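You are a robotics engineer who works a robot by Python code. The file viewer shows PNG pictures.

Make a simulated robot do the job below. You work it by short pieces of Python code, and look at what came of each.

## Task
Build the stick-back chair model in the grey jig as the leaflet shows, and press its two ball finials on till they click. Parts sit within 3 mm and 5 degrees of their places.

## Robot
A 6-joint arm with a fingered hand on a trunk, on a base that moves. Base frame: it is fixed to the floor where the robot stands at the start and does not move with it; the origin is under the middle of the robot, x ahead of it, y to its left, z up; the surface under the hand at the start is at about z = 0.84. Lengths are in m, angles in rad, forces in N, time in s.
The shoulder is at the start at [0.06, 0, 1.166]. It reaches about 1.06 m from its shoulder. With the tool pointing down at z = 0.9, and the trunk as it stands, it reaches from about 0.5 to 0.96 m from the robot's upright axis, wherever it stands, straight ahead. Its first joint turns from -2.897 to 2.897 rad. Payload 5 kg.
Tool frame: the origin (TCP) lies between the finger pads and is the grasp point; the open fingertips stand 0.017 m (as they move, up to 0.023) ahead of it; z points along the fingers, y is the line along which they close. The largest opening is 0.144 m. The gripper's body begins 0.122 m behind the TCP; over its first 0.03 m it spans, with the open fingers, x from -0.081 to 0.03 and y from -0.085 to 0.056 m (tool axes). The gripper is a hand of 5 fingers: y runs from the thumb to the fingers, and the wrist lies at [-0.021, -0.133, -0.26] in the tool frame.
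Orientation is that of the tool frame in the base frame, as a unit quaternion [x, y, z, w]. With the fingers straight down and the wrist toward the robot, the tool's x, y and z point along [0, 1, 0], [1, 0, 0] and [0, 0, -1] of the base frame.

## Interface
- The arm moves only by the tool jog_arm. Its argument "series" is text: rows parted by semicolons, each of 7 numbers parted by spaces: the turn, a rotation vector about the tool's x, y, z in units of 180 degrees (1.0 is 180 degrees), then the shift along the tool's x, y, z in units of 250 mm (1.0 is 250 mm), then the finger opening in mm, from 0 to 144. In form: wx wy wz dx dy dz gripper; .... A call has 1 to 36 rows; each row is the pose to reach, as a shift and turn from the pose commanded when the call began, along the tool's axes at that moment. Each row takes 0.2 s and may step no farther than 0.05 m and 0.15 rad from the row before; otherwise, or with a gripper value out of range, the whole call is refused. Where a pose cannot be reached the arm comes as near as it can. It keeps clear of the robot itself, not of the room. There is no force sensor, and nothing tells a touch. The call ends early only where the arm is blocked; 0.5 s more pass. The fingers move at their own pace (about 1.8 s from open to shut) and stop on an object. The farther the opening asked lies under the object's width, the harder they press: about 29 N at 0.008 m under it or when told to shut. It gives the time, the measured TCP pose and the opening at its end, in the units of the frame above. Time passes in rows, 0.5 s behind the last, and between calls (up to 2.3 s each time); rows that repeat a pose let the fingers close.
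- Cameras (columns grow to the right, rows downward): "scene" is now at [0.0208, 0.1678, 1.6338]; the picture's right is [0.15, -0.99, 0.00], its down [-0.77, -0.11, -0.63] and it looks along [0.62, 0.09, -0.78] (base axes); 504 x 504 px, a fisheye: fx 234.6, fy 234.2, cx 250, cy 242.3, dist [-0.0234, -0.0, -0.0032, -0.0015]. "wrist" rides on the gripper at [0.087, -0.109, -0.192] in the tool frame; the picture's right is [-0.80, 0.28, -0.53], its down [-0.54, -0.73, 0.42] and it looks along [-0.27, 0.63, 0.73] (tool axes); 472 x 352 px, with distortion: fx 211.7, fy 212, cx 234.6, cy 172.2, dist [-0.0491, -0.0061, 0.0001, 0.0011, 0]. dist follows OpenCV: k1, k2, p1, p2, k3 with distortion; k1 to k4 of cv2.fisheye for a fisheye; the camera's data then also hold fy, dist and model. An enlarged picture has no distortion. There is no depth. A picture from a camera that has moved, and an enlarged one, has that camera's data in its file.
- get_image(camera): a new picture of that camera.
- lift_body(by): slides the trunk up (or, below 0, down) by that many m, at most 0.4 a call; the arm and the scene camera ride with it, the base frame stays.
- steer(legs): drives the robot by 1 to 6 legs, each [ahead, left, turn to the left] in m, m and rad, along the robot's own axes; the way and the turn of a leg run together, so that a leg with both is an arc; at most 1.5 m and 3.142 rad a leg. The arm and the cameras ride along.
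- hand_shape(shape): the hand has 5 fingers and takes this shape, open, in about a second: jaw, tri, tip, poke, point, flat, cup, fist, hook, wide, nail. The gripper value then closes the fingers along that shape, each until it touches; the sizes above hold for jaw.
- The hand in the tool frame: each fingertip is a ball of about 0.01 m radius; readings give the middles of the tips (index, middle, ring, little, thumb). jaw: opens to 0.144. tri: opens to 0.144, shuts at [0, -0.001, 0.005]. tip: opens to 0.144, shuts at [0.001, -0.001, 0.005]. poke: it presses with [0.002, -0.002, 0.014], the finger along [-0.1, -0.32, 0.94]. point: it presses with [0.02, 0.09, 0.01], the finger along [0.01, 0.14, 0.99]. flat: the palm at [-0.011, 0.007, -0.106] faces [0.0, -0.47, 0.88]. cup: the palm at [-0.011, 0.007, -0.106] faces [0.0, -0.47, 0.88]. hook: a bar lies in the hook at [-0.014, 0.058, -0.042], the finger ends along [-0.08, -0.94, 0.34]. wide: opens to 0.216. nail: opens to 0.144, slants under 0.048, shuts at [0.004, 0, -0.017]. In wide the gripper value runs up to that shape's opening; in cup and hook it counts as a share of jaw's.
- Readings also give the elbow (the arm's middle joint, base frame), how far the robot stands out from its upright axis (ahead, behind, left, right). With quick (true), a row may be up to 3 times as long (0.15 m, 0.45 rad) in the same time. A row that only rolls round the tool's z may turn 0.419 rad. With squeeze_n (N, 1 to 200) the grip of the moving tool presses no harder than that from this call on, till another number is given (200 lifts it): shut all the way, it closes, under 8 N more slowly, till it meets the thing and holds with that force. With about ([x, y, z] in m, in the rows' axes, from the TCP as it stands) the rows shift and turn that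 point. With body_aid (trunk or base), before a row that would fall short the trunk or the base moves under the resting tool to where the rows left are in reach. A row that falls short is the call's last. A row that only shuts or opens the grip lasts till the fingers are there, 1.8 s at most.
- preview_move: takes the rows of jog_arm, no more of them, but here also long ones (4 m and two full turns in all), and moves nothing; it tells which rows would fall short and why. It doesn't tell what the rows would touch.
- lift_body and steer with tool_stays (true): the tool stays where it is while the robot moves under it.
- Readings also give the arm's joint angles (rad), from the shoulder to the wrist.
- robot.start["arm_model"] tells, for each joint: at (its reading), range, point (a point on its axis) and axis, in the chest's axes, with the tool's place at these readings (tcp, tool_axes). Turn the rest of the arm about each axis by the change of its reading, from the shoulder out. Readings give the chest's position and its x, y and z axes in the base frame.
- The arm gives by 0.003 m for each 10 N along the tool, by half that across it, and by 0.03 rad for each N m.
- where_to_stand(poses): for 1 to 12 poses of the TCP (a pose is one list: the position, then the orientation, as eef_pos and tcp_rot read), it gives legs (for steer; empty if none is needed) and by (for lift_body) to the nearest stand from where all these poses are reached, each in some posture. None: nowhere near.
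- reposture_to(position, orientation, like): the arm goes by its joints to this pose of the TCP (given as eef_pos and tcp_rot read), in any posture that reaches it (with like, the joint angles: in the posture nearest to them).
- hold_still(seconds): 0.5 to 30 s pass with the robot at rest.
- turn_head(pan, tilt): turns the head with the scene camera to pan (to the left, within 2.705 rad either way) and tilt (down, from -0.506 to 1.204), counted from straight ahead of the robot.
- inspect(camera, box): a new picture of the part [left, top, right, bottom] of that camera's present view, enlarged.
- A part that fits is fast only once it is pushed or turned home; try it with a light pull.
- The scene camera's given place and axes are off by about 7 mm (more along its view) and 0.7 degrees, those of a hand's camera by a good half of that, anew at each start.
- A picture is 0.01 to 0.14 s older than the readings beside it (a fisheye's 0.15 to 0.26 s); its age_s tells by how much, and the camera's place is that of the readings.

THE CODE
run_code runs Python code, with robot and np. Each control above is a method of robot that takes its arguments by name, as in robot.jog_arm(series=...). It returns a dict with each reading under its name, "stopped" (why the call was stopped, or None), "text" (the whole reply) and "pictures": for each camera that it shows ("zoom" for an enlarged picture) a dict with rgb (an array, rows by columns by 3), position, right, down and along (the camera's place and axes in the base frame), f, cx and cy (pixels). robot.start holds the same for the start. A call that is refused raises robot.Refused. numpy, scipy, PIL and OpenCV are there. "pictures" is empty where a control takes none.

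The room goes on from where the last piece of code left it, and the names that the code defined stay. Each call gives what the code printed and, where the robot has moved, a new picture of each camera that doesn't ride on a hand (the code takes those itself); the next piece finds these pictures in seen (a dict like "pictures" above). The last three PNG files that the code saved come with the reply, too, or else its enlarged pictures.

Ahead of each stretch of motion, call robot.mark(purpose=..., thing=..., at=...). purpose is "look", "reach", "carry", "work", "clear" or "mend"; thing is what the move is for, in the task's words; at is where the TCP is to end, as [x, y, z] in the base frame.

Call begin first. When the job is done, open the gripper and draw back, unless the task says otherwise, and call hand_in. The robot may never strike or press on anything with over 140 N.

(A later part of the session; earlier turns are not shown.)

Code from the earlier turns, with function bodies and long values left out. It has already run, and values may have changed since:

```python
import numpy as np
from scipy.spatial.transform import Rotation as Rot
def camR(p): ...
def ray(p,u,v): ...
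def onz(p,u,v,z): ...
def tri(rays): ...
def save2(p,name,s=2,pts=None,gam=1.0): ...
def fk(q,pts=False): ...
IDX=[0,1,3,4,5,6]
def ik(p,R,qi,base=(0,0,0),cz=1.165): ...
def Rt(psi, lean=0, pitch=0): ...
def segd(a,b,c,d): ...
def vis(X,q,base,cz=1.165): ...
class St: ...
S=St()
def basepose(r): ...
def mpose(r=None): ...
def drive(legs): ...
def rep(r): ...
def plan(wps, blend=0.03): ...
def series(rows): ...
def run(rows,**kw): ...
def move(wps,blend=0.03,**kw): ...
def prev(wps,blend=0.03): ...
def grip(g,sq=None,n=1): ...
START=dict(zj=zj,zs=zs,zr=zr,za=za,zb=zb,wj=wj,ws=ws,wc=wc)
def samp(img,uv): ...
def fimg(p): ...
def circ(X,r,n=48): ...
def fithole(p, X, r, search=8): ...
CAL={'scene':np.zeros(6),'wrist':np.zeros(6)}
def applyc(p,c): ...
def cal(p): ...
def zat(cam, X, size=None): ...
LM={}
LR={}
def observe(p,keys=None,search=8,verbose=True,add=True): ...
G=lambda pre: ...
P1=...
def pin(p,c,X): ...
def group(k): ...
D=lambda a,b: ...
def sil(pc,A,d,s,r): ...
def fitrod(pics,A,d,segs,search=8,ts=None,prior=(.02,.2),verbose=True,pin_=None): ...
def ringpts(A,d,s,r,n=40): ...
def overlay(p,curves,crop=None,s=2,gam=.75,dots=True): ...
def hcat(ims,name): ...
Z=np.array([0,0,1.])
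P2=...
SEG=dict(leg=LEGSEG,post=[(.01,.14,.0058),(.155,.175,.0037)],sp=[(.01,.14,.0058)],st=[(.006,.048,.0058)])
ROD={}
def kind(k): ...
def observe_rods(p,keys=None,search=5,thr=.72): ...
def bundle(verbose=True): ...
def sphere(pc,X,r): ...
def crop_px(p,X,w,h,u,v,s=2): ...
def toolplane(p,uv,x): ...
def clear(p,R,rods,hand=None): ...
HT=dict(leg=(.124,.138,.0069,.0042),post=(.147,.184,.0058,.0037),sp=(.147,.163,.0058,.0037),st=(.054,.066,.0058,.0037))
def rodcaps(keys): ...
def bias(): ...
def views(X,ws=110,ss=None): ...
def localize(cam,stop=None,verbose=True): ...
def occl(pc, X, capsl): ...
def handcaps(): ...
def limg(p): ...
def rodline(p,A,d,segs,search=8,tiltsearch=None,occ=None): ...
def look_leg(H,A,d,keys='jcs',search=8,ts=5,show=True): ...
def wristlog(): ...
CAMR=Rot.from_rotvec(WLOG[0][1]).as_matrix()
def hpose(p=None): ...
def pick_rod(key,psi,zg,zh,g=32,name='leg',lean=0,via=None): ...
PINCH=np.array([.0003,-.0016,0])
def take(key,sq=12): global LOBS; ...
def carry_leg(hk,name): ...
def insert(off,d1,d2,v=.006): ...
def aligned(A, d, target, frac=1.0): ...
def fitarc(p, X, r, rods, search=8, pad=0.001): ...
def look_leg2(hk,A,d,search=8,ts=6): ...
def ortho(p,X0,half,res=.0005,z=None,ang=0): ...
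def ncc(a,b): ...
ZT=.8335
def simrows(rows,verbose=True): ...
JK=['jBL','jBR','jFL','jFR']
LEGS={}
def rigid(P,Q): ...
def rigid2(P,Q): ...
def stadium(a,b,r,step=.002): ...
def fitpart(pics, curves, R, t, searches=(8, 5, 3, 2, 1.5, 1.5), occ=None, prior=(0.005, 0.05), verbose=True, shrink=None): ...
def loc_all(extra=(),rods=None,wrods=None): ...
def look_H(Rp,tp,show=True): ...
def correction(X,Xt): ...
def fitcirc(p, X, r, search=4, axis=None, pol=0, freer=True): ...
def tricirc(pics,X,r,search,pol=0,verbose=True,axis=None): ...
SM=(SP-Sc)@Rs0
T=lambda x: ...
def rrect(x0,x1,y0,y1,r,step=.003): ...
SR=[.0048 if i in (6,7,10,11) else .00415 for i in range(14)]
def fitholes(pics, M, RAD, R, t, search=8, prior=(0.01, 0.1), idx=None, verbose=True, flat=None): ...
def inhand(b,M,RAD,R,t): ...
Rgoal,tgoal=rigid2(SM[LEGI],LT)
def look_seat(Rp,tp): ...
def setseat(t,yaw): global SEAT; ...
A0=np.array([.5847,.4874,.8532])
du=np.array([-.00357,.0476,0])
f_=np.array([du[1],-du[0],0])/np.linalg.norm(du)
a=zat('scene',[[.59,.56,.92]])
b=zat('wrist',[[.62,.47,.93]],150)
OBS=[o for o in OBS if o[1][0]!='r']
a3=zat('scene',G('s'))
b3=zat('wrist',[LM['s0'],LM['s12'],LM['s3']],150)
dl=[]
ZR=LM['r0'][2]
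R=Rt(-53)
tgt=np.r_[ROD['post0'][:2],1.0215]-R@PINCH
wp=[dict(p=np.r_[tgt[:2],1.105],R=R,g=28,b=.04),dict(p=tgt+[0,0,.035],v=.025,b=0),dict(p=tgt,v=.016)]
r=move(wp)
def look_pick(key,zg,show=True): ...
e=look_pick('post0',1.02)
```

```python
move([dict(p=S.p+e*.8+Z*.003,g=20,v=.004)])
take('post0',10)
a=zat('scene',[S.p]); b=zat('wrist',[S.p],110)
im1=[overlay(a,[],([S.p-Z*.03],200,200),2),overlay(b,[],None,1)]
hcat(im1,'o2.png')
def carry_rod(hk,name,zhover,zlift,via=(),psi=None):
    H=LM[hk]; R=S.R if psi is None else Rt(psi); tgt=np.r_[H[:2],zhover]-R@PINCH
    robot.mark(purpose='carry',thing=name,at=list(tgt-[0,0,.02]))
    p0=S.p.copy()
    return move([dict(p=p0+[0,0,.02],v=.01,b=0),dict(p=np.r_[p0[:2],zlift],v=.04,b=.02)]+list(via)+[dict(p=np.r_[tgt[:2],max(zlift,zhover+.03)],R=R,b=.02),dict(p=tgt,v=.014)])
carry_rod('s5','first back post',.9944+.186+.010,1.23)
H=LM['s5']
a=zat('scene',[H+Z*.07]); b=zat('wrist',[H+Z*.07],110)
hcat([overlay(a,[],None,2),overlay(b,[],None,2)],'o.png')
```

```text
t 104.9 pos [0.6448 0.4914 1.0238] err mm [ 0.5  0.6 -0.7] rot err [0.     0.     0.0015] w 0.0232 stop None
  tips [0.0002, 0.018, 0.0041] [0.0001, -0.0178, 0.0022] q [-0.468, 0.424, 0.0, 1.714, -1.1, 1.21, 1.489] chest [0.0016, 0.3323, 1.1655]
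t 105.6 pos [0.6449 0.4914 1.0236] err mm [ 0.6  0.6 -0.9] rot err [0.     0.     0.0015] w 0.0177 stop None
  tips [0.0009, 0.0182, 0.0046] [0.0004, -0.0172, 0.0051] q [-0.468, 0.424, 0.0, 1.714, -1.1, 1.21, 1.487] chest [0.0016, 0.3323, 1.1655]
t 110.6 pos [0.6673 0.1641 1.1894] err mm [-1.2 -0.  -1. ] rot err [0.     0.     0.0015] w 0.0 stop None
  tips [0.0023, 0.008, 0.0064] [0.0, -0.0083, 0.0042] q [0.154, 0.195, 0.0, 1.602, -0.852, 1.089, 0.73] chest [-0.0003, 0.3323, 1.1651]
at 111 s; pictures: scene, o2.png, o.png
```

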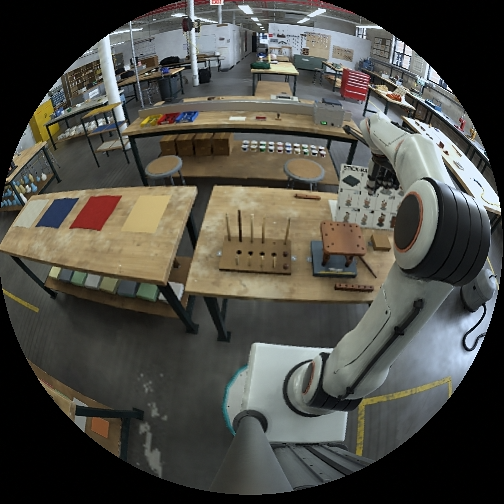

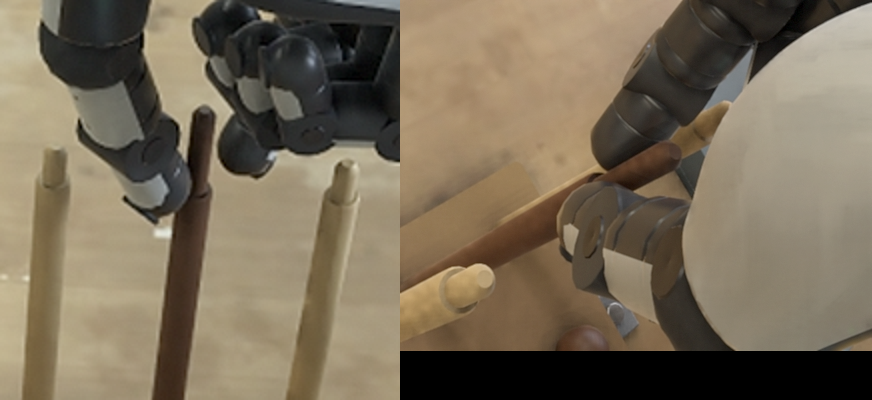

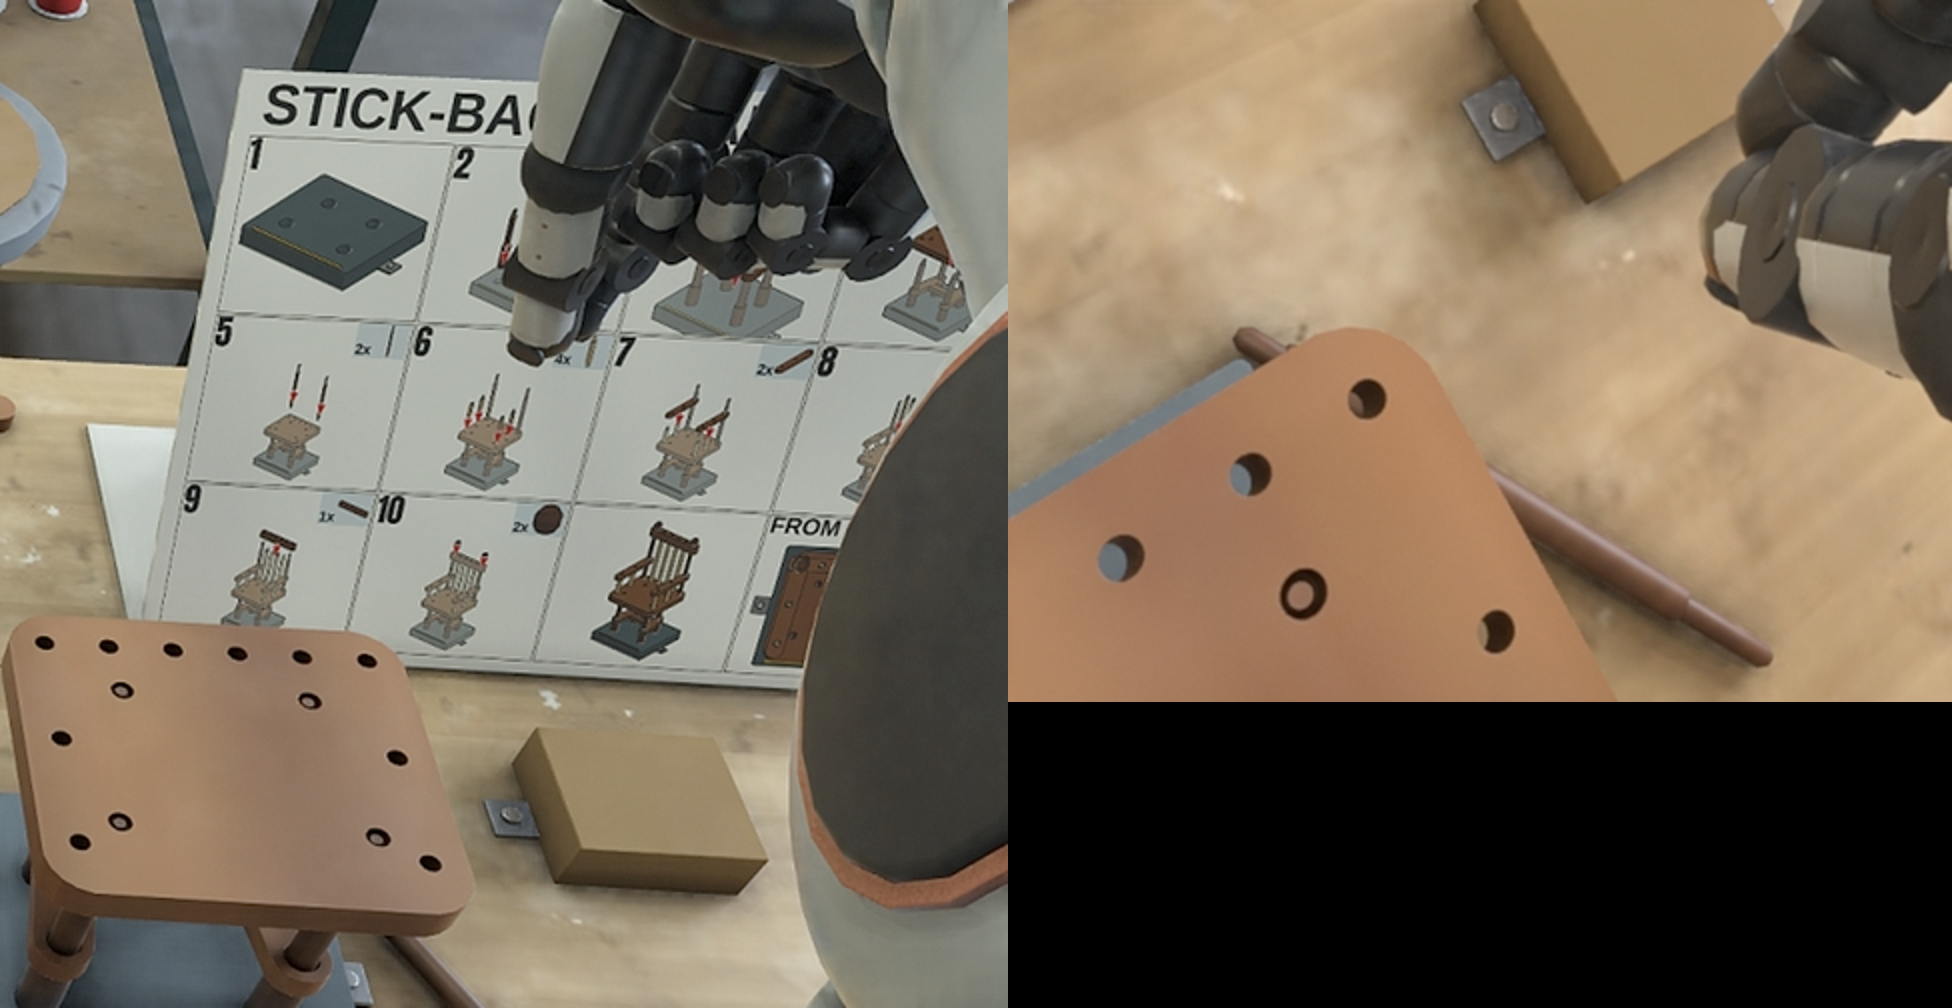

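```python
SKK=[k for k in LM if k[0] in 'sc' and k not in('s6','s7','s10','s11')]
a=zat('scene',[[.6,.1,.84]]); a2=zat('scene',G('s')); b=zat('wrist',[[.63,.09,.84]],130); b2=zat('wrist',G('s'),170); b3=zat('wrist',G('c'),130)
for p in (a,a2,b,b2,b3): observe(p,SKK,search=8)
localize('scene');localize('wrist')
save2(a,'o.png');save2(b,'o2.png'); PD=(a,b)
print(S.last['text'])
```

```text
scene 110.6 c0(-1.6,-0.6;8.6) c1(-1.6,-0.6;8.6) c2(-1.6,-0.6;8.6) c3(-1.7,-0.6;8.6) c4(-1.6,-0.7;8.6) c5(-1.6,-0.6;8.6) s0(-1.7,-0.2;8.2) s1(-1.7,-0.3;8.2) s2(-1.7,-0.5;8.2) s3(-1.6,-0.4;8.2) s4(-1.6,-0.5;8.2) s5(-1.8,-0.6;8.2) s8(-1.7,-0.3;8.3) s9(-1.7,-0.7;8.3) s12(-1.5,-0.3;8.3) s13(-1.6,-0.8;8.3)
scene 110.6 s0(-1.8,-0.2;8.3) s1(-1.8,-0.2;8.3) s2(-1.8,-0.3;8.3) s3(-1.7,-0.4;8.3) s4(-1.7,-0.4;8.3) s5(-1.8,-0.6;8.3) s8(-1.7,-0.1;8.2) s9(-1.6,-0.5;8.3) s12(-1.6,-0.1;8.3) s13(-1.6,-0.6;8.3)
wrist 110.6 s2(-0.2,-3.9;8.5) s3(-0.0,-3.9;8.4) s4(-0.2,-3.8;8.3) s5(-0.3,-3.7;8.2)
wrist 110.6 c0(0.1,-1.6;8.3) c1(0.1,-1.5;8.2) c2(0.2,-1.5;8.2) c3(0.2,-1.4;8.1) c4(0.1,-1.3;8.0) c5(0.2,-1.3;8.0) s1(-0.1,-2.8;8.5) s2(-0.3,-2.9;8.4) s3(-0.3,-2.8;8.4) s5(-0.5,-2.7;7.9) s8(0.2,-3.5;8.4) s13(-0.0,-3.4;7.8)
wrist 110.6 c1(0.5,-2.0;8.4) c2(0.5,-2.0;8.4) c3(0.4,-1.8;8.3) c4(0.5,-1.8;8.3) c5(0.5,-1.7;8.3) s3(-0.0,-3.8;8.4)
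 loc scene 26 0 [ 0.0003 -0.0006  0.0001 -0.0007  0.0011  0.001 ] rms 0.13 max 0.31
 loc wrist 22 0 [ 0.0004  0.003  -0.0005  0.0026  0.      0.0022] rms 0.18 max 0.76
time: 110.6
eef_pos: [0.6673, 0.1641, 1.1894]
tcp_rot: [0.948, 0.318, 0.0, 0.0]
grip_width: 0.0
shape: tip
fingertips: [[0.0023, 0.008, 0.0064], [-0.0123, -0.005, -0.0687], [-0.0344, -0.0102, -0.0798], [-0.0516, -0.0121, -0.0892], [0.0, -0.0083, 0.0042]]
joint angles: [0.154, 0.195, 0.0, 1.602, -0.852, 1.089, 0.73]
elbow: [0.1627, 0.3155, 1.505]
joints allow a turn about the tool's z of: [1.396, -2.443]
trunk travel left (down, up): [-0.575, 0.015]
robot x, y, heading: [0.0002, 0.3318, 0.007]
stands out: [0.725, 0.319, 0.319, 0.319]
chest position: [-0.0003, 0.3323, 1.1651]
chest axes: [[1.0, 0.0088, -0.001], [-0.0088, 1.0, -0.0001], [0.001, 0.0001, 1.0]]
head pan, tilt: [0.147, 0.894]
at 111 s; pictures: o.png, o2.png
```

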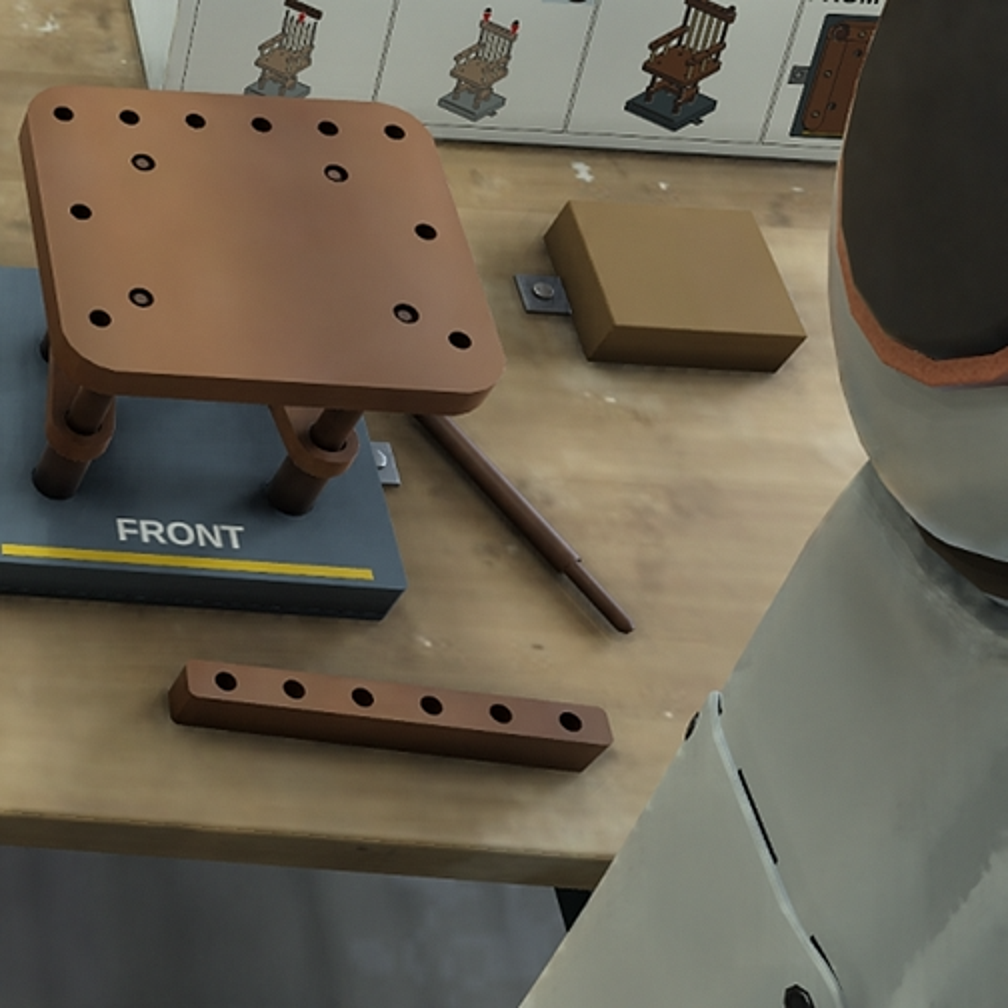

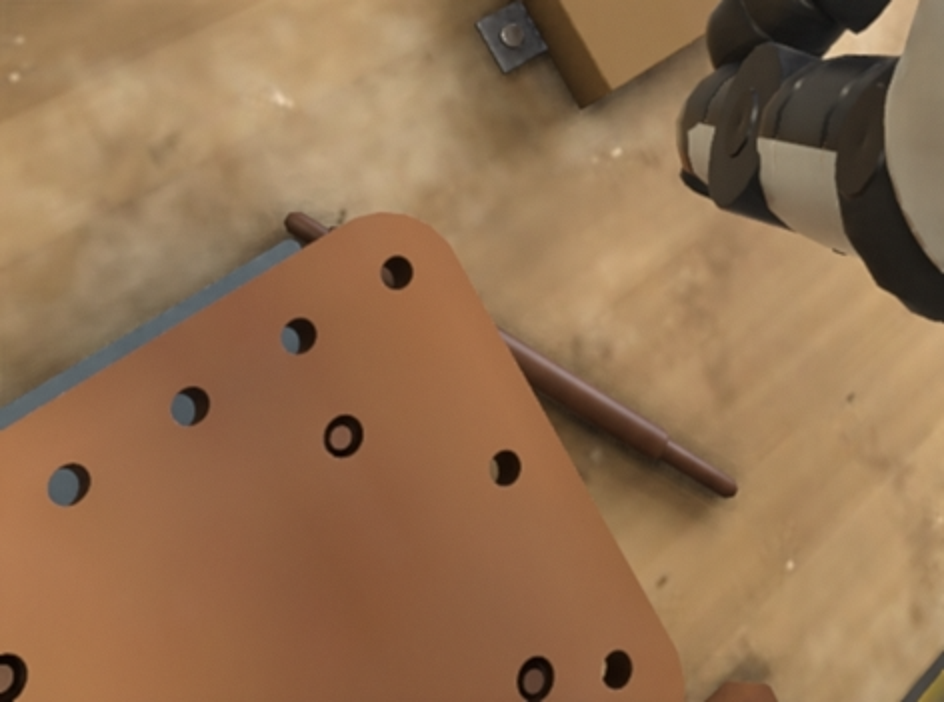

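```python
a,b=PD; zc=ZT+.0058
Pb=onz(cal(b),288/2,217/2,zc);Pt=onz(cal(b),737/2,492/2,zc);Ps=onz(cal(b),665/2,448/2,zc); print(Pb,Pt,Ps,onz(cal(a),632/2,631/2,zc),np.linalg.norm(Pt-Pb),np.linalg.norm(Pt-Ps))
d=(Pt-Pb)/np.linalg.norm(Pt-Pb)
A,d,ms=fitrod([a,b],Pb,d,[(.105,.158,.0058),(.168,.192,.0037)],search=5,ts=4,prior=(.002,.02))
print(A,d,np.degrees(np.arctan2(d[1],d[0])))
az=np.degrees(np.arctan2(*(Pt-Pb)[[1,0]]))%360; dP=(Pt-Pb)/np.linalg.norm(Pt-Pb)
bs_,hd=basepose(S.last); base=(bs_[0],bs_[1],hd)
def allik(p,R,base,n=40):
    rng=np.random.default_rng(0); out=[]
    for i in range(n):
        q=np.array([0,.5,0,1.5,0,0,0.]);q[4:]=rng.uniform(-2.8,2.8,3);q,e=ik(p,R,q,base)
        if e<1e-4 and not any(np.abs(q-o).max()<.05 for o in out): out.append(q)
    return out
Gp=Pb+dP*.125; print(Gp,az)
for nm,p,R in [('pick +x top',Gp,Rt(az-90)),('pick +x bottom',Gp,Rt(az+90))]+[(f'nat {ps}',LM['s5']+Z*.11,Rt(ps,90)) for ps in(-40,0,30)]+[(f'neg {ps}',LM['s5']+Z*.11,Rt(ps,-90)) for ps in(60,120)]:
    print(nm,np.round(R[:,0],2),[np.round(q,2).tolist() for q in allik(p,R,base,16)])
```

```text
[0.7019 0.1348 0.8393] [0.5332 0.0262 0.8393] [0.5622 0.0449 0.8393] [0.5332 0.0265 0.8393] 0.20061752616136166 0.03447564011058967
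rod [0.6996 0.1385 0.8382] tilt deg [-47.89 -31.45] res mm [ 0.01 -0.01 -0.07  0.04] [s dD+1.5 in0.78 off-3.8,-3.4] [w dD+0.1 in0.57 off-5.5,-4.1]
[0.6996 0.1385 0.8382] [-0.8359 -0.5488 -0.0011] -146.71208780946188
[0.5968 0.0672 0.8393] 212.76975919904297
pick +x top [-0.84 -0.54  0.  ] [[0.54, 1.21, 0.0, 0.84, -0.42, 2.07, 2.86], [0.54, 1.21, 0.0, 0.84, -2.16, -2.07, 1.12]]
pick +x bottom [0.84 0.54 0.  ] [[0.36, 0.61, 0.0, 2.0, 1.66, -0.43, -0.9], [0.36, 0.61, 0.0, 2.0, -1.7, 0.43, 2.03]]
nat -40 [0. 0. 1.] [[0.7, 0.59, 0.0, 2.11, -0.51, -1.56, 2.39], [0.7, 0.59, 0.0, 2.11, 1.72, 1.56, -1.67]]
nat 0 [0. 0. 1.] [[0.74, 0.96, 0.0, 1.36, 0.85, 2.0, -1.42]]
nat 30 [-0.  0.  1.] []
neg 60 [-0.  0. -1.] [[0.46, 0.33, 0.0, 2.4, -0.19, -1.46, -0.92], [0.46, 0.33, 0.0, 2.4, 2.11, 1.46, 1.38]]
neg 120 [-0. -0. -1.] [[0.75, 0.82, 0.0, 1.51, -0.98, -2.29, 0.05], [0.75, 0.82, 0.0, 1.51, 0.5, 2.29, 1.52]]
at 111 s; pictures: none, as the robot has not moved
```

```python
def fkw(q):
    bs_,hd=basepose(S.last); T=fk(q); Rb=Rot.from_euler('z',hd).as_matrix(); return Rb@T[:3,3]+[bs_[0],bs_[1],S.last['chest position'][2]],Rb@T[:3,:3]
HB=np.array([[0,0,.024],[0,-.07,-.07],[0,.06,-.04],[-.08,.045,-.1],[-.08,-.03,-.06],[.034,-.05,-.1],[.107,-.109,-.19],[-.06,-.09,-.16],[0,.06,-.11]])
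az=213.0; dP=np.array([np.cos(np.radians(az)),np.sin(np.radians(az)),0]); Pb=Pt-dP*.2006
RP=Rt(az-90); Gp=Pb+dP*.14
qa=np.array(S.last['joint angles']); hov=Gp+dP*.035+Z*.26
qb,e=ik(hov,RP,[0.54,1.0,0,0.84,-2.16,-2.07,1.12],base); print(qb,e)
for t in np.linspace(0,1,11):
    p,R=fkw(qa+(qb-qa)*t); P=p+HB@R.T; print(round(t,1),p,'low',P[:,2].min().round(3),'maxx',P[:,0].max().round(3),'z_t',R[:,2].round(2))
for ps in (-40,-25,-10): print(ps,[np.round(q,2).tolist() for q in allik(LM['s5']+Z*.125,Rt(ps,90),base,16)])
```

```text
[ 0.5992  0.8589  0.      0.8243 -1.6179 -2.8163  1.7101] 4.006606633118739e-12
0.0 [0.6672 0.1639 1.1912] low 1.167 maxx 0.703 z_t [ 0. -0. -1.]
0.1 [0.7629 0.1197 1.2407] low 1.218 maxx 0.796 z_t [ 0.25 -0.17 -0.95]
0.2 [0.8404 0.1099 1.2958] low 1.276 maxx 0.866 z_t [ 0.49 -0.23 -0.84]
0.3 [0.8924 0.1302 1.3403] low 1.323 maxx 0.909 z_t [ 0.67 -0.2  -0.72]
0.4 [0.9145 0.1697 1.3611] low 1.346 maxx 0.933 z_t [ 0.77 -0.09 -0.63]
0.5 [0.9055 0.2127 1.3518] low 1.337 maxx 0.925 z_t [ 0.8   0.07 -0.6 ]
0.6 [0.8674 0.2425 1.3135] low 1.298 maxx 0.885 z_t [ 0.74  0.21 -0.64]
0.7 [0.8049 0.2451 1.2551] low 1.237 maxx 0.829 z_t [ 0.6   0.3  -0.74]
0.8 [0.7254 0.2119 1.1901] low 1.169 maxx 0.776 z_t [ 0.41  0.29 -0.86]
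0.9 [0.6383 0.1416 1.1339] low 1.111 maxx 0.71 z_t [ 0.2   0.19 -0.96]
1.0 [0.5547 0.0402 1.0994] low 1.075 maxx 0.654 z_t [ 0. -0. -1.]
-40 [[0.7, 0.55, 0.0, 2.12, -0.52, -1.54, 2.41], [0.7, 0.55, 0.0, 2.12, 1.72, 1.54, -1.64]]
-25 [[0.75, 0.68, 0.0, 1.88, -0.79, -1.66, 2.63], [0.75, 0.67, 0.0, 1.88, 1.36, 1.66, -1.51]]
-10 [[0.76, 0.82, 0.0, 1.59, -0.93, -1.84, 2.88], [0.76, 0.82, 0.0, 1.59, 1.04, 1.84, -1.42]]
at 111 s; pictures: none, as the robot has not moved
```

```python
for by in (0.05,-.05,-.12,-.2):
  for bx in (0,):
    bb=(bx,by,0); out=[]
    q=np.array([.1,.6,0,1.5,.1,1.6,-2.7])
    for p,R in [(Gp,RP),(Gp+dP*.03+Z*.1,RP),(Gp+dP*.03+Z*.25,Rt(100))]:
        q,e=ik(p,R,q,bb); out.append((np.round(q[IDX],2).tolist(),round(e,3)))
    print(by,out)
    for ps in (0,15,30):
        q2,e=ik(LM['s5']+Z*.135,Rt(ps,90),[.3,.7,0,1.7,1.2,1.7,-1.5],bb); print('     ',ps,np.round(q2[IDX],2),round(e,3),min(vis(LM['s5'],q2,bb)))
```

```text
0.05 [([0.15, 0.89, 1.45, 0.03, 1.54, -3.0], np.float64(0.0)), ([0.17, 0.66, 1.56, -0.05, 1.68, -3.0], np.float64(0.004)), ([0.24, 0.38, 1.6, 0.03, 1.78, -2.69], np.float64(0.0))]
      0 [ 0.3   0.62  1.94  1.37  1.65 -1.52] 0.0 0.066
      15 [ 0.3   0.77  1.66  1.05  1.84 -1.44] 0.0 0.067
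      30 [ 0.28  0.94  1.33  0.76  2.08 -1.41] 0.0 0.069
-0.05 [([-0.01, 0.88, 1.48, 0.15, 1.45, -2.87], np.float64(0.0)), ([0.01, 0.65, 1.6, 0.07, 1.59, -2.88], np.float64(0.0)), ([0.06, 0.34, 1.66, 0.15, 1.63, -2.51], np.float64(0.0))]
      0 [ 0.09  0.59  2.    1.6   1.54 -1.54] 0.0 0.064
      15 [ 0.13  0.73  1.74  1.26  1.69 -1.43] 0.0 0.066
      30 [ 0.12  0.89  1.43  0.96  1.91 -1.36] 0.0 0.068
-0.12 [([-0.13, 0.89, 1.46, 0.22, 1.41, -2.78], np.float64(0.0)), ([-0.11, 0.65, 1.58, 0.14, 1.53, -2.77], np.float64(0.0)), ([-0.07, 0.34, 1.66, 0.22, 1.54, -2.37], np.float64(0.0))]
      0 [-0.05  0.59  2.01  1.77  1.46 -1.55] 0.0 0.063
      15 [ 0.    0.72  1.76  1.4   1.6  -1.41] 0.0 0.067
      30 [ 0.01  0.88  1.45  1.09  1.8  -1.32] 0.0 0.068
-0.2 [([-0.25, 0.92, 1.39, 0.28, 1.37, -2.66], np.float64(0.0)), ([-0.24, 0.69, 1.52, 0.21, 1.48, -2.65], np.float64(0.0)), ([-0.21, 0.37, 1.62, 0.28, 1.45, -2.22], np.float64(0.0))]
      0 [-0.22  0.61  1.97  1.97  1.36 -1.56] 0.0 0.062
      15 [-0.15  0.73  1.73  1.57  1.48 -1.39] 0.0 0.067
      30 [-0.12  0.89  1.43  1.23  1.67 -1.27] 0.0 0.069
at 111 s; pictures: none, as the robot has not moved
```

```python
robot.mark(purpose='mend',thing='fallen back post',at=list(Gp))
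r=drive([[0,-0.41,0]])
r=robot.hand_shape(shape='nail'); S.last=r; S.g=144.; rep(r); print(r['fingertips'])
hov=np.r_[(Gp+dP*.02)[:2],.905]
wp=[dict(p=[.60,-.12,1.13],R=Rt(35),g=80,b=.08),dict(p=np.r_[(Gp+dP*.035)[:2],1.02]-[0,.015,0],R=RP,g=22,b=.04),dict(p=hov,v=.025)]
simrows(plan(wp))
r=move(wp); print(r['fingertips'])
a=zat('scene',[Gp+Z*.05]); a2=zat('scene',G('s')); b=zat('wrist',[Gp],200); b3=zat('wrist',G('c'),150)
for p in (a,a2,b,b3): observe(p,SKK,search=8)
localize('scene');localize('wrist');ph,Rh=hpose(); print('hand',ph,'cmd',S.p,Rot.from_matrix(Rh@S.R.T).as_rotvec())
save2(a,'o.png',gam=.8);save2(b,'o2.png',gam=.8)
```

```text
t 113.0 pos [ 0.67   -0.2595  1.1891] err mm [-1.1  1.6 -1.3] rot err [0.0019 0.0006 0.002 ] w 0.0 stop None
  tips [0.002, 0.0089, 0.0064] [-0.0002, -0.0064, 0.0043] q [0.155, 0.194, 0.0, 1.604, -0.846, 1.087, 0.73] chest [0.0028, -0.0909, 1.1659]
t 113.9 pos [ 0.6699 -0.2574  1.1895] err mm [-1.2  3.7 -0.9] rot err [-0.0019 -0.0006  0.0001] w 0.1331 stop None
  tips [0.0, 0.078, 0.0053] [0.001, -0.0778, 0.0033] q [0.154, 0.194, 0.0, 1.604, -0.852, 1.087, 0.731] chest [0.0032, -0.0879, 1.1656]
[[0.0, 0.078, 0.0053], [-0.0123, -0.0051, -0.071], [-0.0349, -0.0098, -0.0827], [-0.0511, -0.0122, -0.091], [0.001, -0.0778, 0.0033]]
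rows 30 max joint step 0.25 max err 0.0 end [-0.05  0.72  0.    1.57  0.15  1.5  -2.82] min|j6| 0.69 j4 1.57 1.91 j7 -2.84 0.69
t 121.5 pos [0.5679 0.0507 0.9049] err mm [ 0.6  2.4 -0.1] rot err [ 0.0006 -0.0019 -0.0001] w 0.0217 stop None
  tips [0.0037, 0.0216, -0.0169] [0.0029, -0.0228, -0.017] q [-0.058, 0.712, 0.0, 1.578, 0.15, 1.494, -2.819] chest [0.0043, -0.0881, 1.1649]
[[0.0037, 0.0216, -0.0169], [-0.012, -0.0051, -0.0672], [-0.0343, -0.0098, -0.0784], [-0.0523, -0.0113, -0.0866], [0.0029, -0.0228, -0.017]]
scene 121.5 c1(0.2,0.4;8.6) c2(0.2,0.4;8.7) c3(0.2,0.4;8.7) c4(0.1,0.5;8.7) c5(0.2,0.5;8.6) s3(0.5,0.4;8.4) s4(0.5,0.4;8.3) s5(0.4,0.3;8.3) s9(0.6,0.2;8.4) s13(1.0,0.2;8.4)
scene 121.5 s0(0.3,0.6;8.3) s1(0.2,0.5;8.3) s2(0.3,0.4;8.3) s3(0.3,0.3;8.3) s4(0.2,0.2;8.4) s5(0.0,0.1;8.3) s8(0.5,0.5;8.3) s9(0.3,0.1;8.4) s12(0.8,0.6;8.4) s13(0.6,-0.0;8.4)
wrist 121.5 
wrist 121.5 c0(-4.8,-1.4;8.4) c1(-5.0,-1.5;8.4) c2(-5.4,-1.5;8.5) c3(-5.8,-1.7;8.5) c4(-6.3,-1.8;8.6) c5(-7.0,-1.9;8.6)
 loc scene 20 0 [-0.0009  0.0004  0.0001  0.0007  0.0008 -0.0002] rms 0.19 max 0.51
 loc wrist 6 0 [ 0.0026  0.0007  0.0009 -0.0001  0.001  -0.0009] rms 0.06 max 0.16
hand [0.5692 0.0514 0.9042] cmd [0.5673 0.0483 0.905 ] [ 0.0025 -0.0005 -0.0019]
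at 122 s; pictures: scene, o.png, o2.png
```

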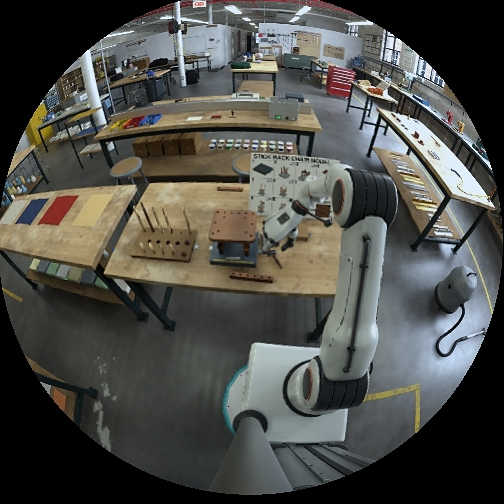

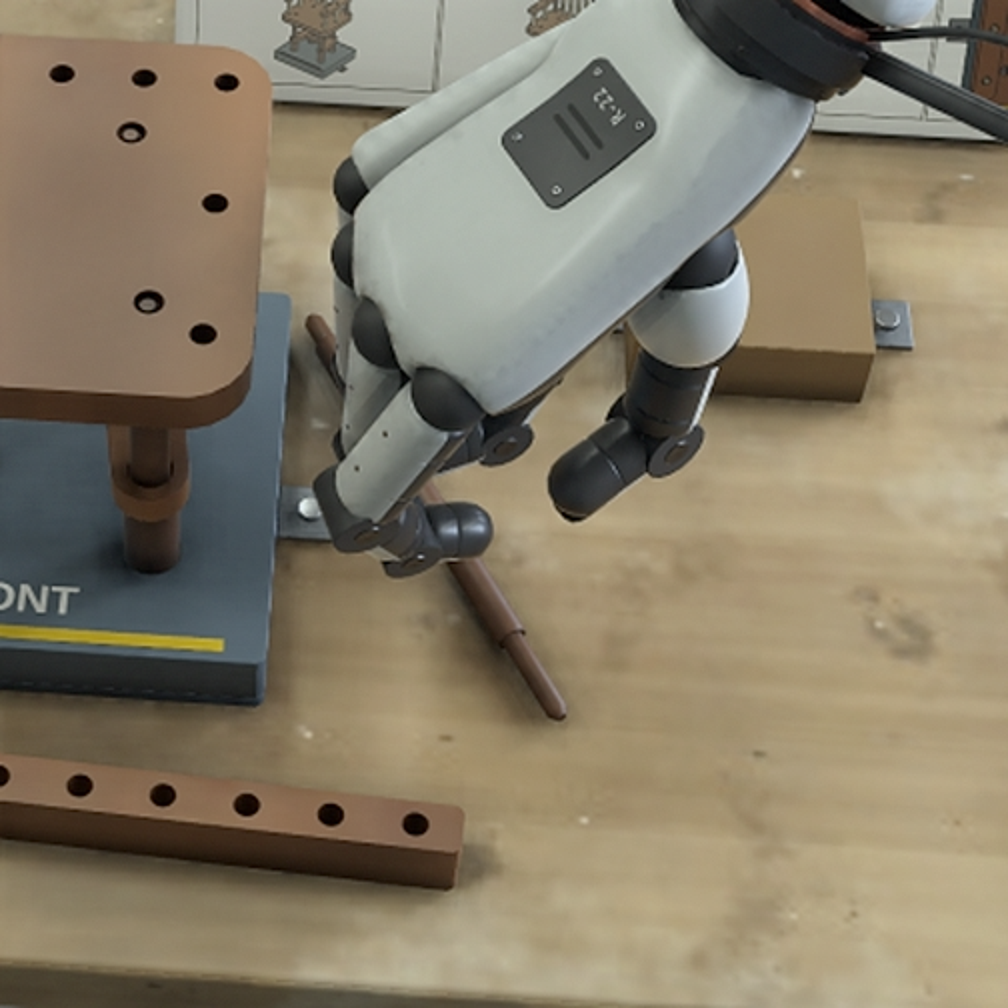

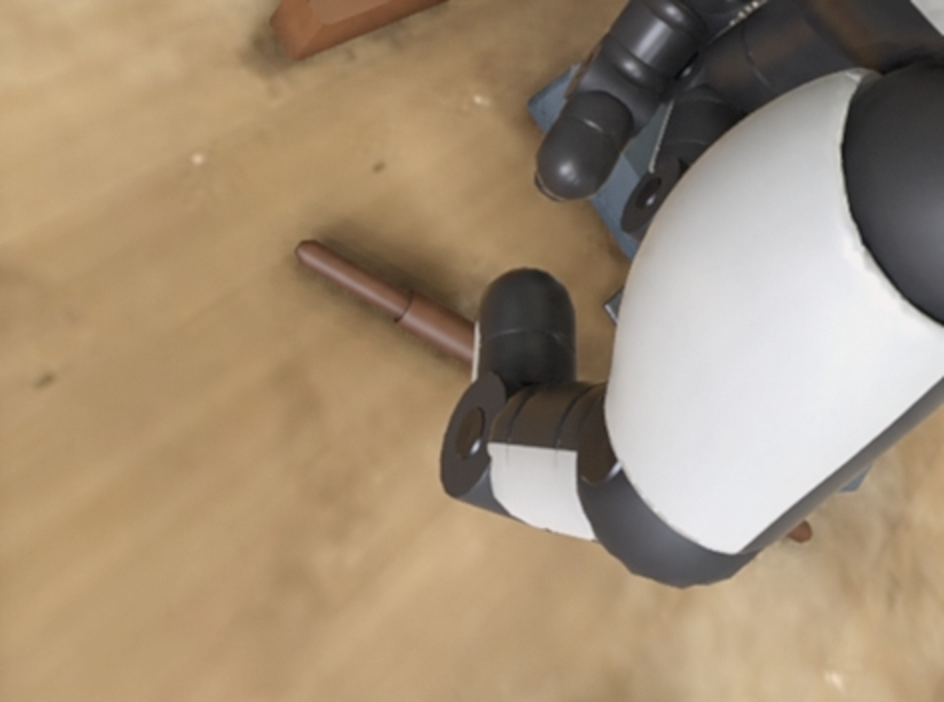

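```python
def tl(X): return Rh.T@(X-ph)
for nm,us,uw in [('index sphere',(466,530),(573,165)),('thumb sphere',(580,487),(527,315)),('thumb IP disc',(677,451),(470,432)),('index DIP disc',(410,566),None),('index nail',None,(548,197)),('thumb nail',(573,520),None)]:
    rs=[ray(cal(p),u[0]/2-.25,u[1]/2-.25) for p,u in ((a,us),(b,uw)) if u]
    if len(rs)==2: X,e=tri(rs); print(nm,tl(X),e[0])
    else:
        o,d=rs[0]; o=tl(o);d=Rh.T@d; x=.015 if 'DIP' in nm else .0035; print(nm,o+d*(x-o[0])/d[0])
A,d,ms=fitrod([a,b],Pb,dP,[(.125,.162,.0058),(.170,.194,.0037)],search=7,ts=3,prior=(.003,.003))
print('post ends',onz(cal(a),312/2,316/2,zc),onz(cal(a),562/2,717/2,zc),onz(cal(b),298/2,247/2,zc),onz(cal(b),808/2,536/2,zc),Pb,Pt)
c=zat('wrist',[ph+Rh@[.003,0,-.013]],60); c2=zat('scene',[ph+Rh@[.003,0,-.013]],64)
hcat([overlay(c2,[],([ph+Rh@[.003,0,-.013]],140,120),5,gam=.55),overlay(c,[],None,2,gam=.55)],'o.png')
```

```text
index sphere [ 0.0031  0.0217 -0.0076] 0.00013813462518048362
thumb sphere [ 0.0032 -0.0211 -0.009 ] 0.00031901858734025734
thumb IP disc [ 0.0107 -0.053  -0.0194] 0.0006031013307908519
index DIP disc [ 0.015   0.0496 -0.0185]
index nail [0.0035 0.0145 0.0001]
thumb nail [ 0.0035 -0.0209  0.0096]
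rod [0.7017 0.1351 0.8401] tilt deg [-48.37 -30.7 ] res mm [-0.16  0.16  0.68 -0.68] [s dD+0.5 in0.78 off-0.4,-0.6] [w dD-0.2 in0.60 off-1.7,-5.7]
post ends [0.7025 0.1346 0.8393] [0.5337 0.0266 0.8393] [0.5346 0.0265 0.8393] [0.7029 0.1344 0.8393] [0.7015 0.1355 0.8393] [0.5332 0.0262 0.8393]
at 122 s; pictures: o.png
```

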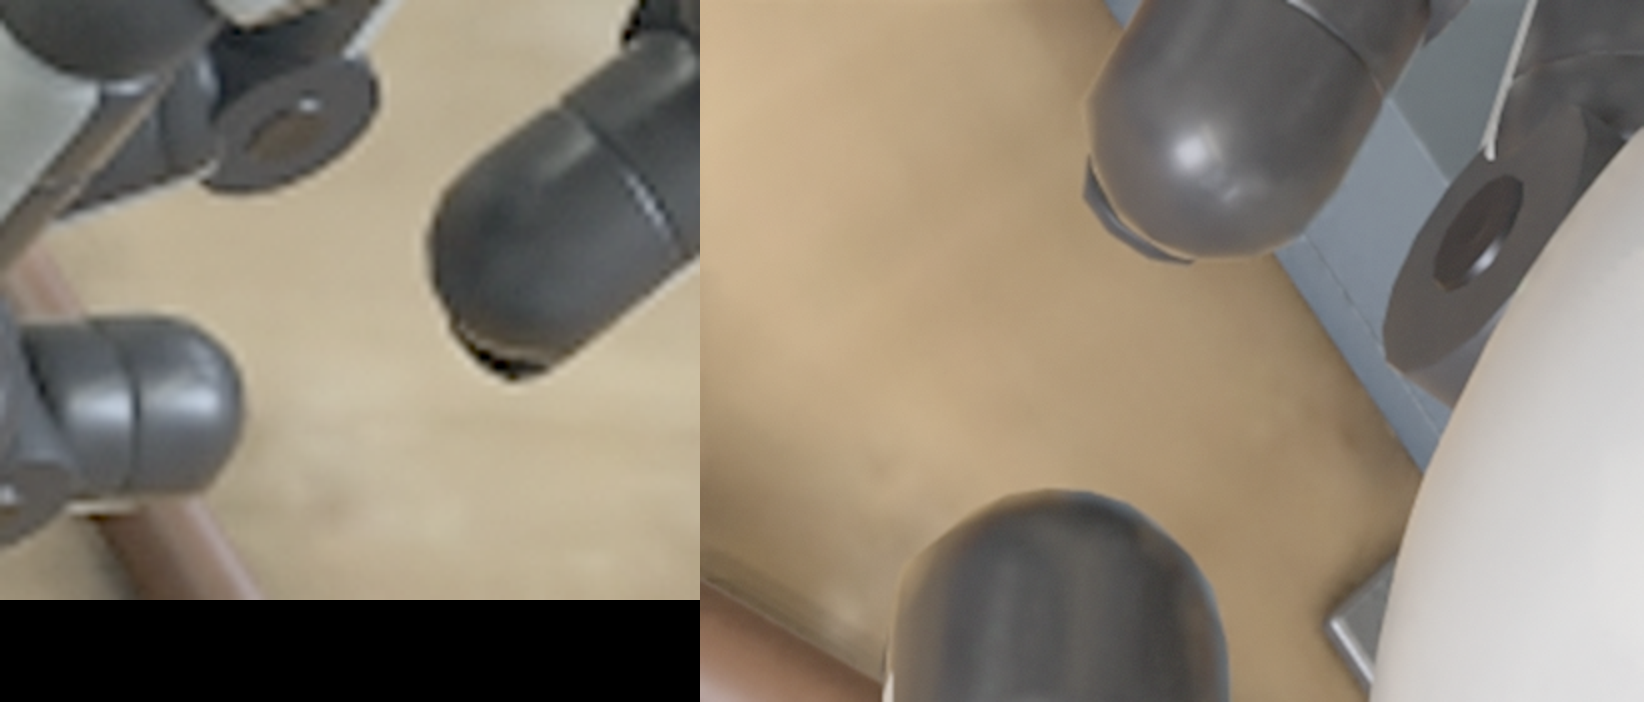

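```python
DZ=.008
CAL['scene'][:3]+=camR(a).T@(Z*DZ); CAL['wrist'][:3]+=CAMR.T@np.array([0,0,-DZ])
for k in LM: LM[k]=LM[k]+Z*DZ
for k in ROD: ROD[k]=ROD[k]+Z*DZ
ZT+=DZ; ZR+=DZ; zc=ZT+.0058; SEAT=(SEAT[0],SEAT[1]+Z*DZ)
Pb=np.array([.7026,.1346,zc]);Pt=np.array([.5337,.0265,zc]); dP=(Pt-Pb)/np.linalg.norm(Pt-Pb); az=np.degrees(np.arctan2(dP[1],dP[0]))%360
def handcaps():
    pm,Rm=mpose(); ti=np.array(S.last['fingertips'][0]);tt=np.array(S.last['fingertips'][4]); T=lambda x:pm+Rm@np.array(x)
    if S.last['shape']=='nail': ip=tt+[0,-.031,-.011]; dp=ti+[0,.028,-.01]
    else: ip=tt+[0,-.012,-.028]; dp=ti+[0,.011,-.027]
    c=[(T(tt),T(ip),.0125),(T(ip),T([0,-.05,-.068]),.017),(T([0,-.05,-.068]),T([0,-.04,-.118]),.028),(T(ti),T(dp),.012),(T(dp),T([.004,.048,-.048]),.014),(T([.004,.048,-.048]),T([.009,.048,-.105]),.014)]
    if S.last['shape'] in('tip','nail'): c+=[(T([-.015,.01,-.048]),T([-.06,-.01,-.068]),.016),(T([-.015,.04,-.048]),T([-.065,.02,-.063]),.016)]
    return c
localize('wrist'); ph,Rh=hpose(); print(ph-S.p); S.p=S.p+(ph-S.p)*[.85,.85,0]
RP=Rt(az-90); NP=np.array([.0033,-.0006,0]); Gp=Pb+dP*.144
tgt=np.r_[(Gp-RP@NP)[:2],ZT-.0015]
move([dict(p=tgt+Z*.025+dP*.004,R=RP,v=.02,b=.01),dict(p=tgt,v=.01)])
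def look_nail():
    a=zat('scene',[Gp+Z*.02],64); b=zat('wrist',[Gp],110); b3=zat('wrist',G('c'),190); a2=zat('scene',G('s'))
    for p in (a,a2,b3): observe(p,SKK,search=8,verbose=False)
    localize('scene');localize('wrist');ph,Rh=hpose(); print('hand',ph,'post in tool',Rh.T@(Gp-ph),S.last['fingertips'][0],S.last['fingertips'][4])
    hcat([overlay(a,[],([Gp+Z*.02],220,220),3,gam=.65),overlay(b,[],None,2,gam=.65)],'o.png')
look_nail()
```

```text
loc wrist 6 0 [ 0.0026  0.0007  0.0009 -0.0001  0.001  -0.0009] rms 0.06 max 0.16
[ 0.0019  0.003  -0.0008]
t 123.1 pos [0.5826 0.0591 0.8397] err mm [-1.2 -0.2 -0.3] rot err [-0.0019 -0.0006  0.0065] w 0.0217 stop None
  tips [0.0037, 0.0216, -0.0169] [0.0029, -0.0228, -0.017] q [-0.07, 0.862, 0.0, 1.503, 0.202, 1.41, -2.822] chest [0.0045, -0.088, 1.1649]
 loc scene 16 0 [-0.0013  0.0002  0.0004  0.0005  0.0013 -0.0001] rms 0.25 max 0.76
 loc wrist 6 0 [ 0.0029  0.0009  0.0009 -0.0009  0.0009  0.    ] rms 0.06 max 0.15
hand [0.5828 0.0601 0.8381] post in tool [ 0.0029 -0.0018 -0.0092] [0.0037, 0.0216, -0.0169] [0.0029, -0.0228, -0.017]
at 123 s; pictures: scene, o.png
```

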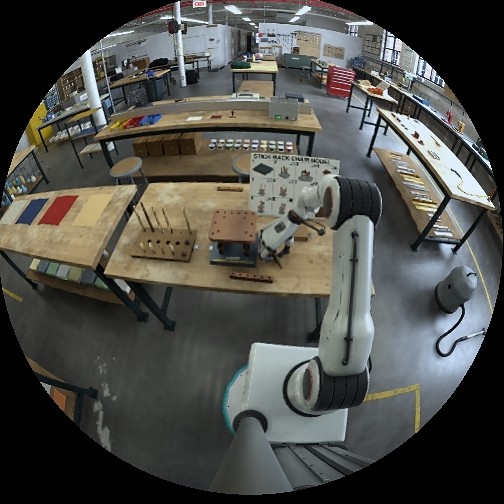

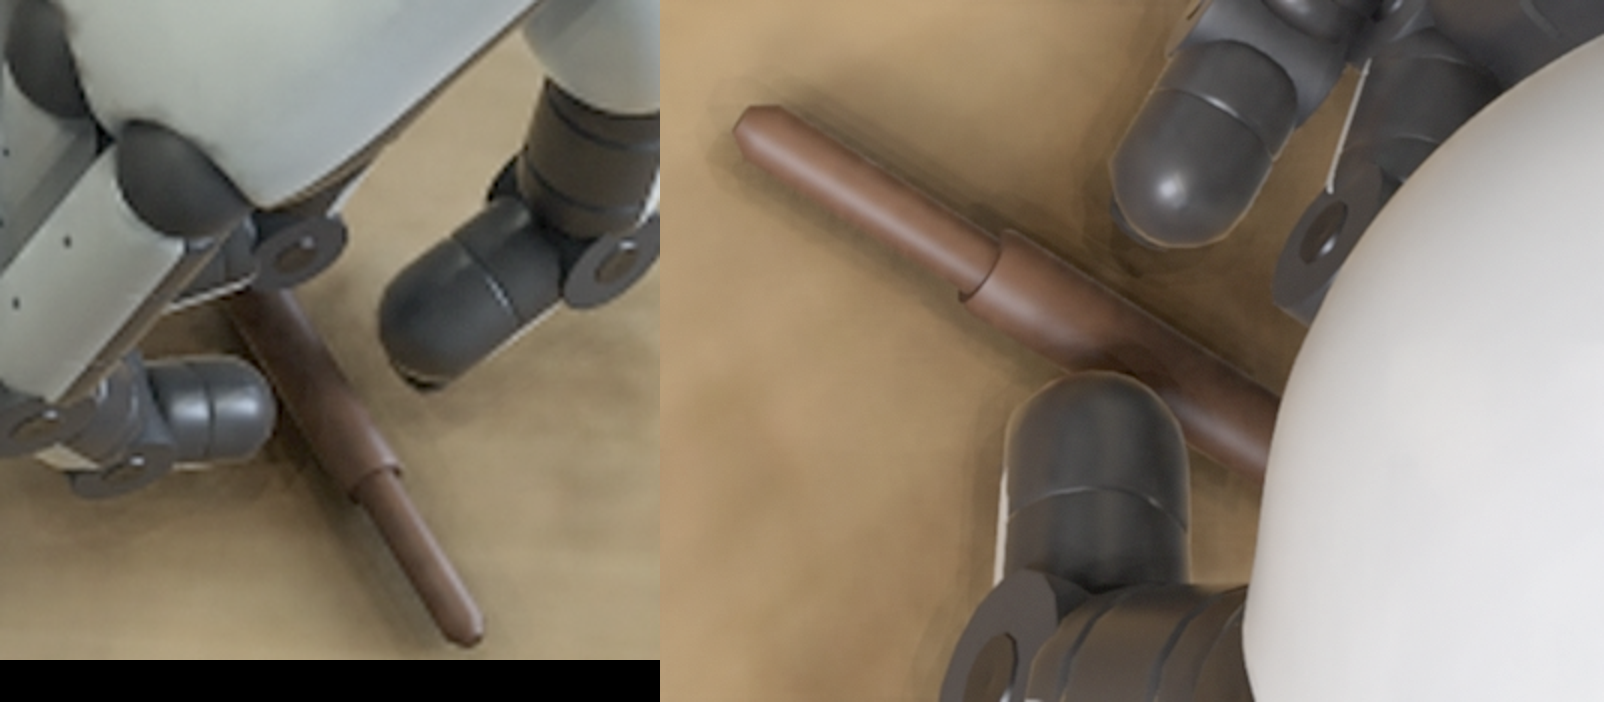

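```python
move([dict(p=S.p-Z*.0042+S.R@[0,-.001,0],v=.003)])
grip(0,sq=5,n=4)
look_nail()
```

```text
t 124.1 pos [0.5826 0.0584 0.8347] err mm [-1.7 -0.  -1.1] rot err [-0.0019 -0.0006 -0.0017] w 0.0215 stop None
  tips [0.0024, 0.0211, -0.0161] [0.0029, -0.0228, -0.017] q [-0.068, 0.871, 0.0, 1.499, 0.209, 1.401, -2.819] chest [0.0044, -0.088, 1.1649]
t 126.2 pos [0.5826 0.0586 0.8352] err mm [-1.7  0.2 -0.6] rot err [-0.0019 -0.0006 -0.0017] w 0.0054 stop None
  tips [0.0056, 0.0123, -0.0163] [0.0033, -0.0149, -0.0181] q [-0.068, 0.871, 0.0, 1.501, 0.209, 1.401, -2.817] chest [0.0045, -0.088, 1.1649]
 loc scene 16 0 [-0.0013  0.0002  0.0003  0.0006  0.0013 -0.0001] rms 0.25 max 0.77
 loc wrist 6 0 [ 0.0028  0.0016  0.001  -0.0002  0.0008 -0.0011] rms 0.07 max 0.15
hand [0.5834 0.0599 0.8339] post in tool [ 0.0033 -0.0013 -0.0135] [0.0056, 0.0123, -0.0163] [0.0033, -0.0149, -0.0181]
at 126 s; pictures: scene, o.png
```

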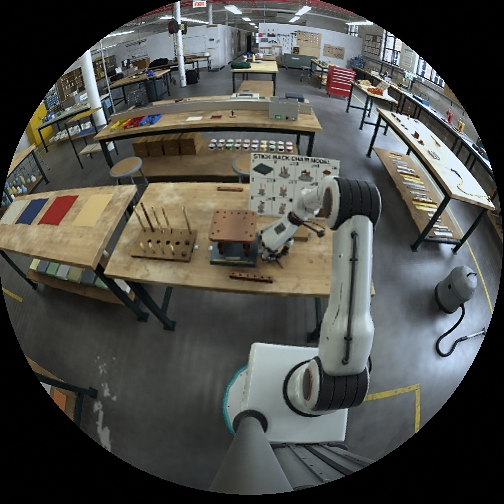

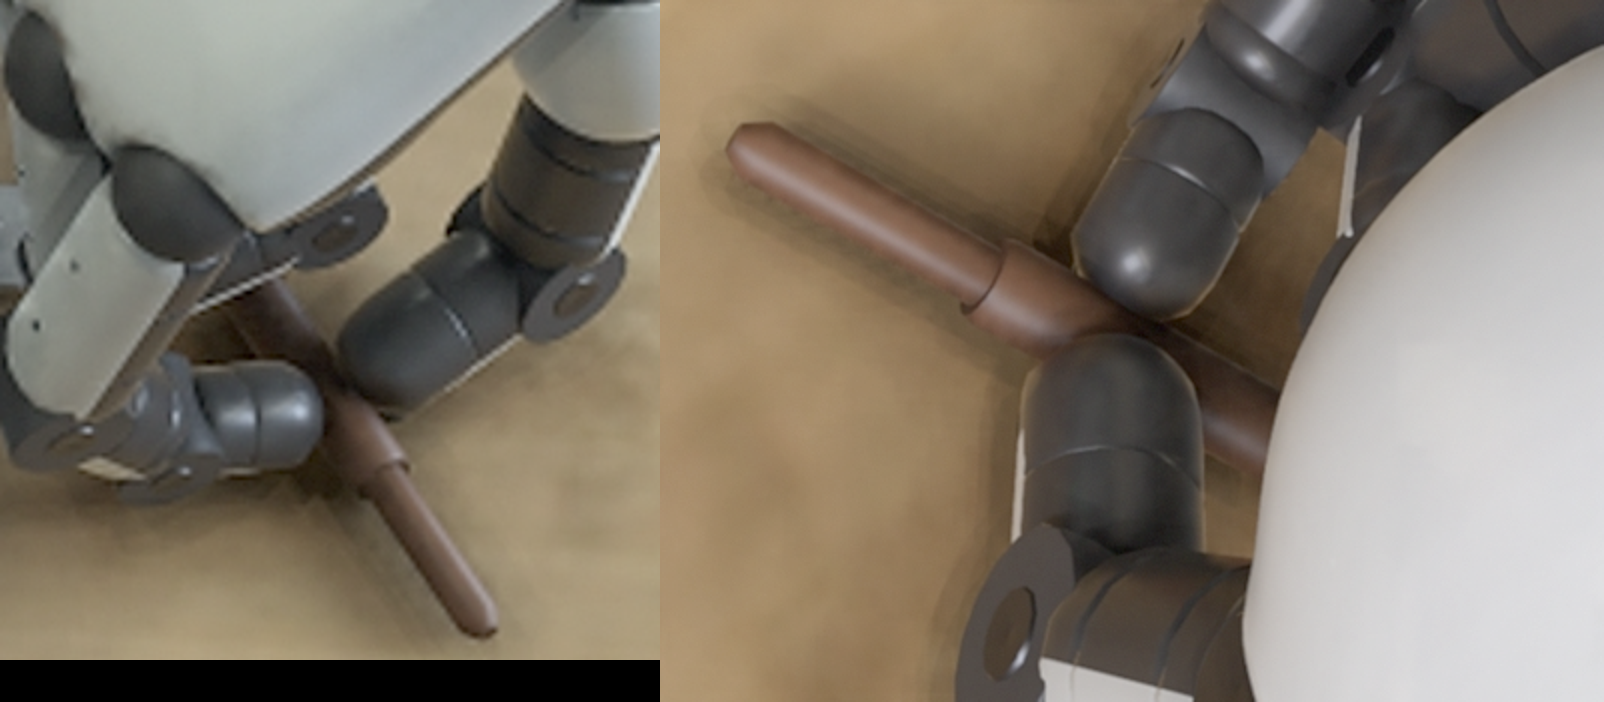

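```python
move([dict(p=S.p+Z*.02,v=.006)])
def post_pose(A,d,segs_s,segs_w,search=8,ts=8):
    a=zat('scene',[A+d*.1]); b=zat('wrist',[A+d*.165],110); a2=zat('scene',G('s'))
    return a,b
a=zat('scene',[Gp+Z*.04]); b=zat('wrist',[Gp+Z*.02],200)
A=Pb+Z*.02
cv=[ringpts(A,dP,s,r_,16) for s,r_ in [(0,.002),(.017,.0058),(.166,.0058),(.2006,.002)]]
hcat([overlay(a,cv,([A+dP*.1],300,300),2,gam=.65),overlay(b,cv,None,2,gam=.65)],'o.png')
```

```text
t 127.3 pos [0.5832 0.0583 0.8556] err mm [-1.1 -0.1 -0.2] rot err [-0.0014 -0.0025 -0.0017] w 0.0053 stop None
  tips [0.0056, 0.0123, -0.0163] [0.0033, -0.0149, -0.0181] q [-0.07, 0.831, 0.0, 1.51, 0.192, 1.429, -2.812] chest [0.0043, -0.088, 1.1649]
at 127 s; pictures: scene, o.png
```

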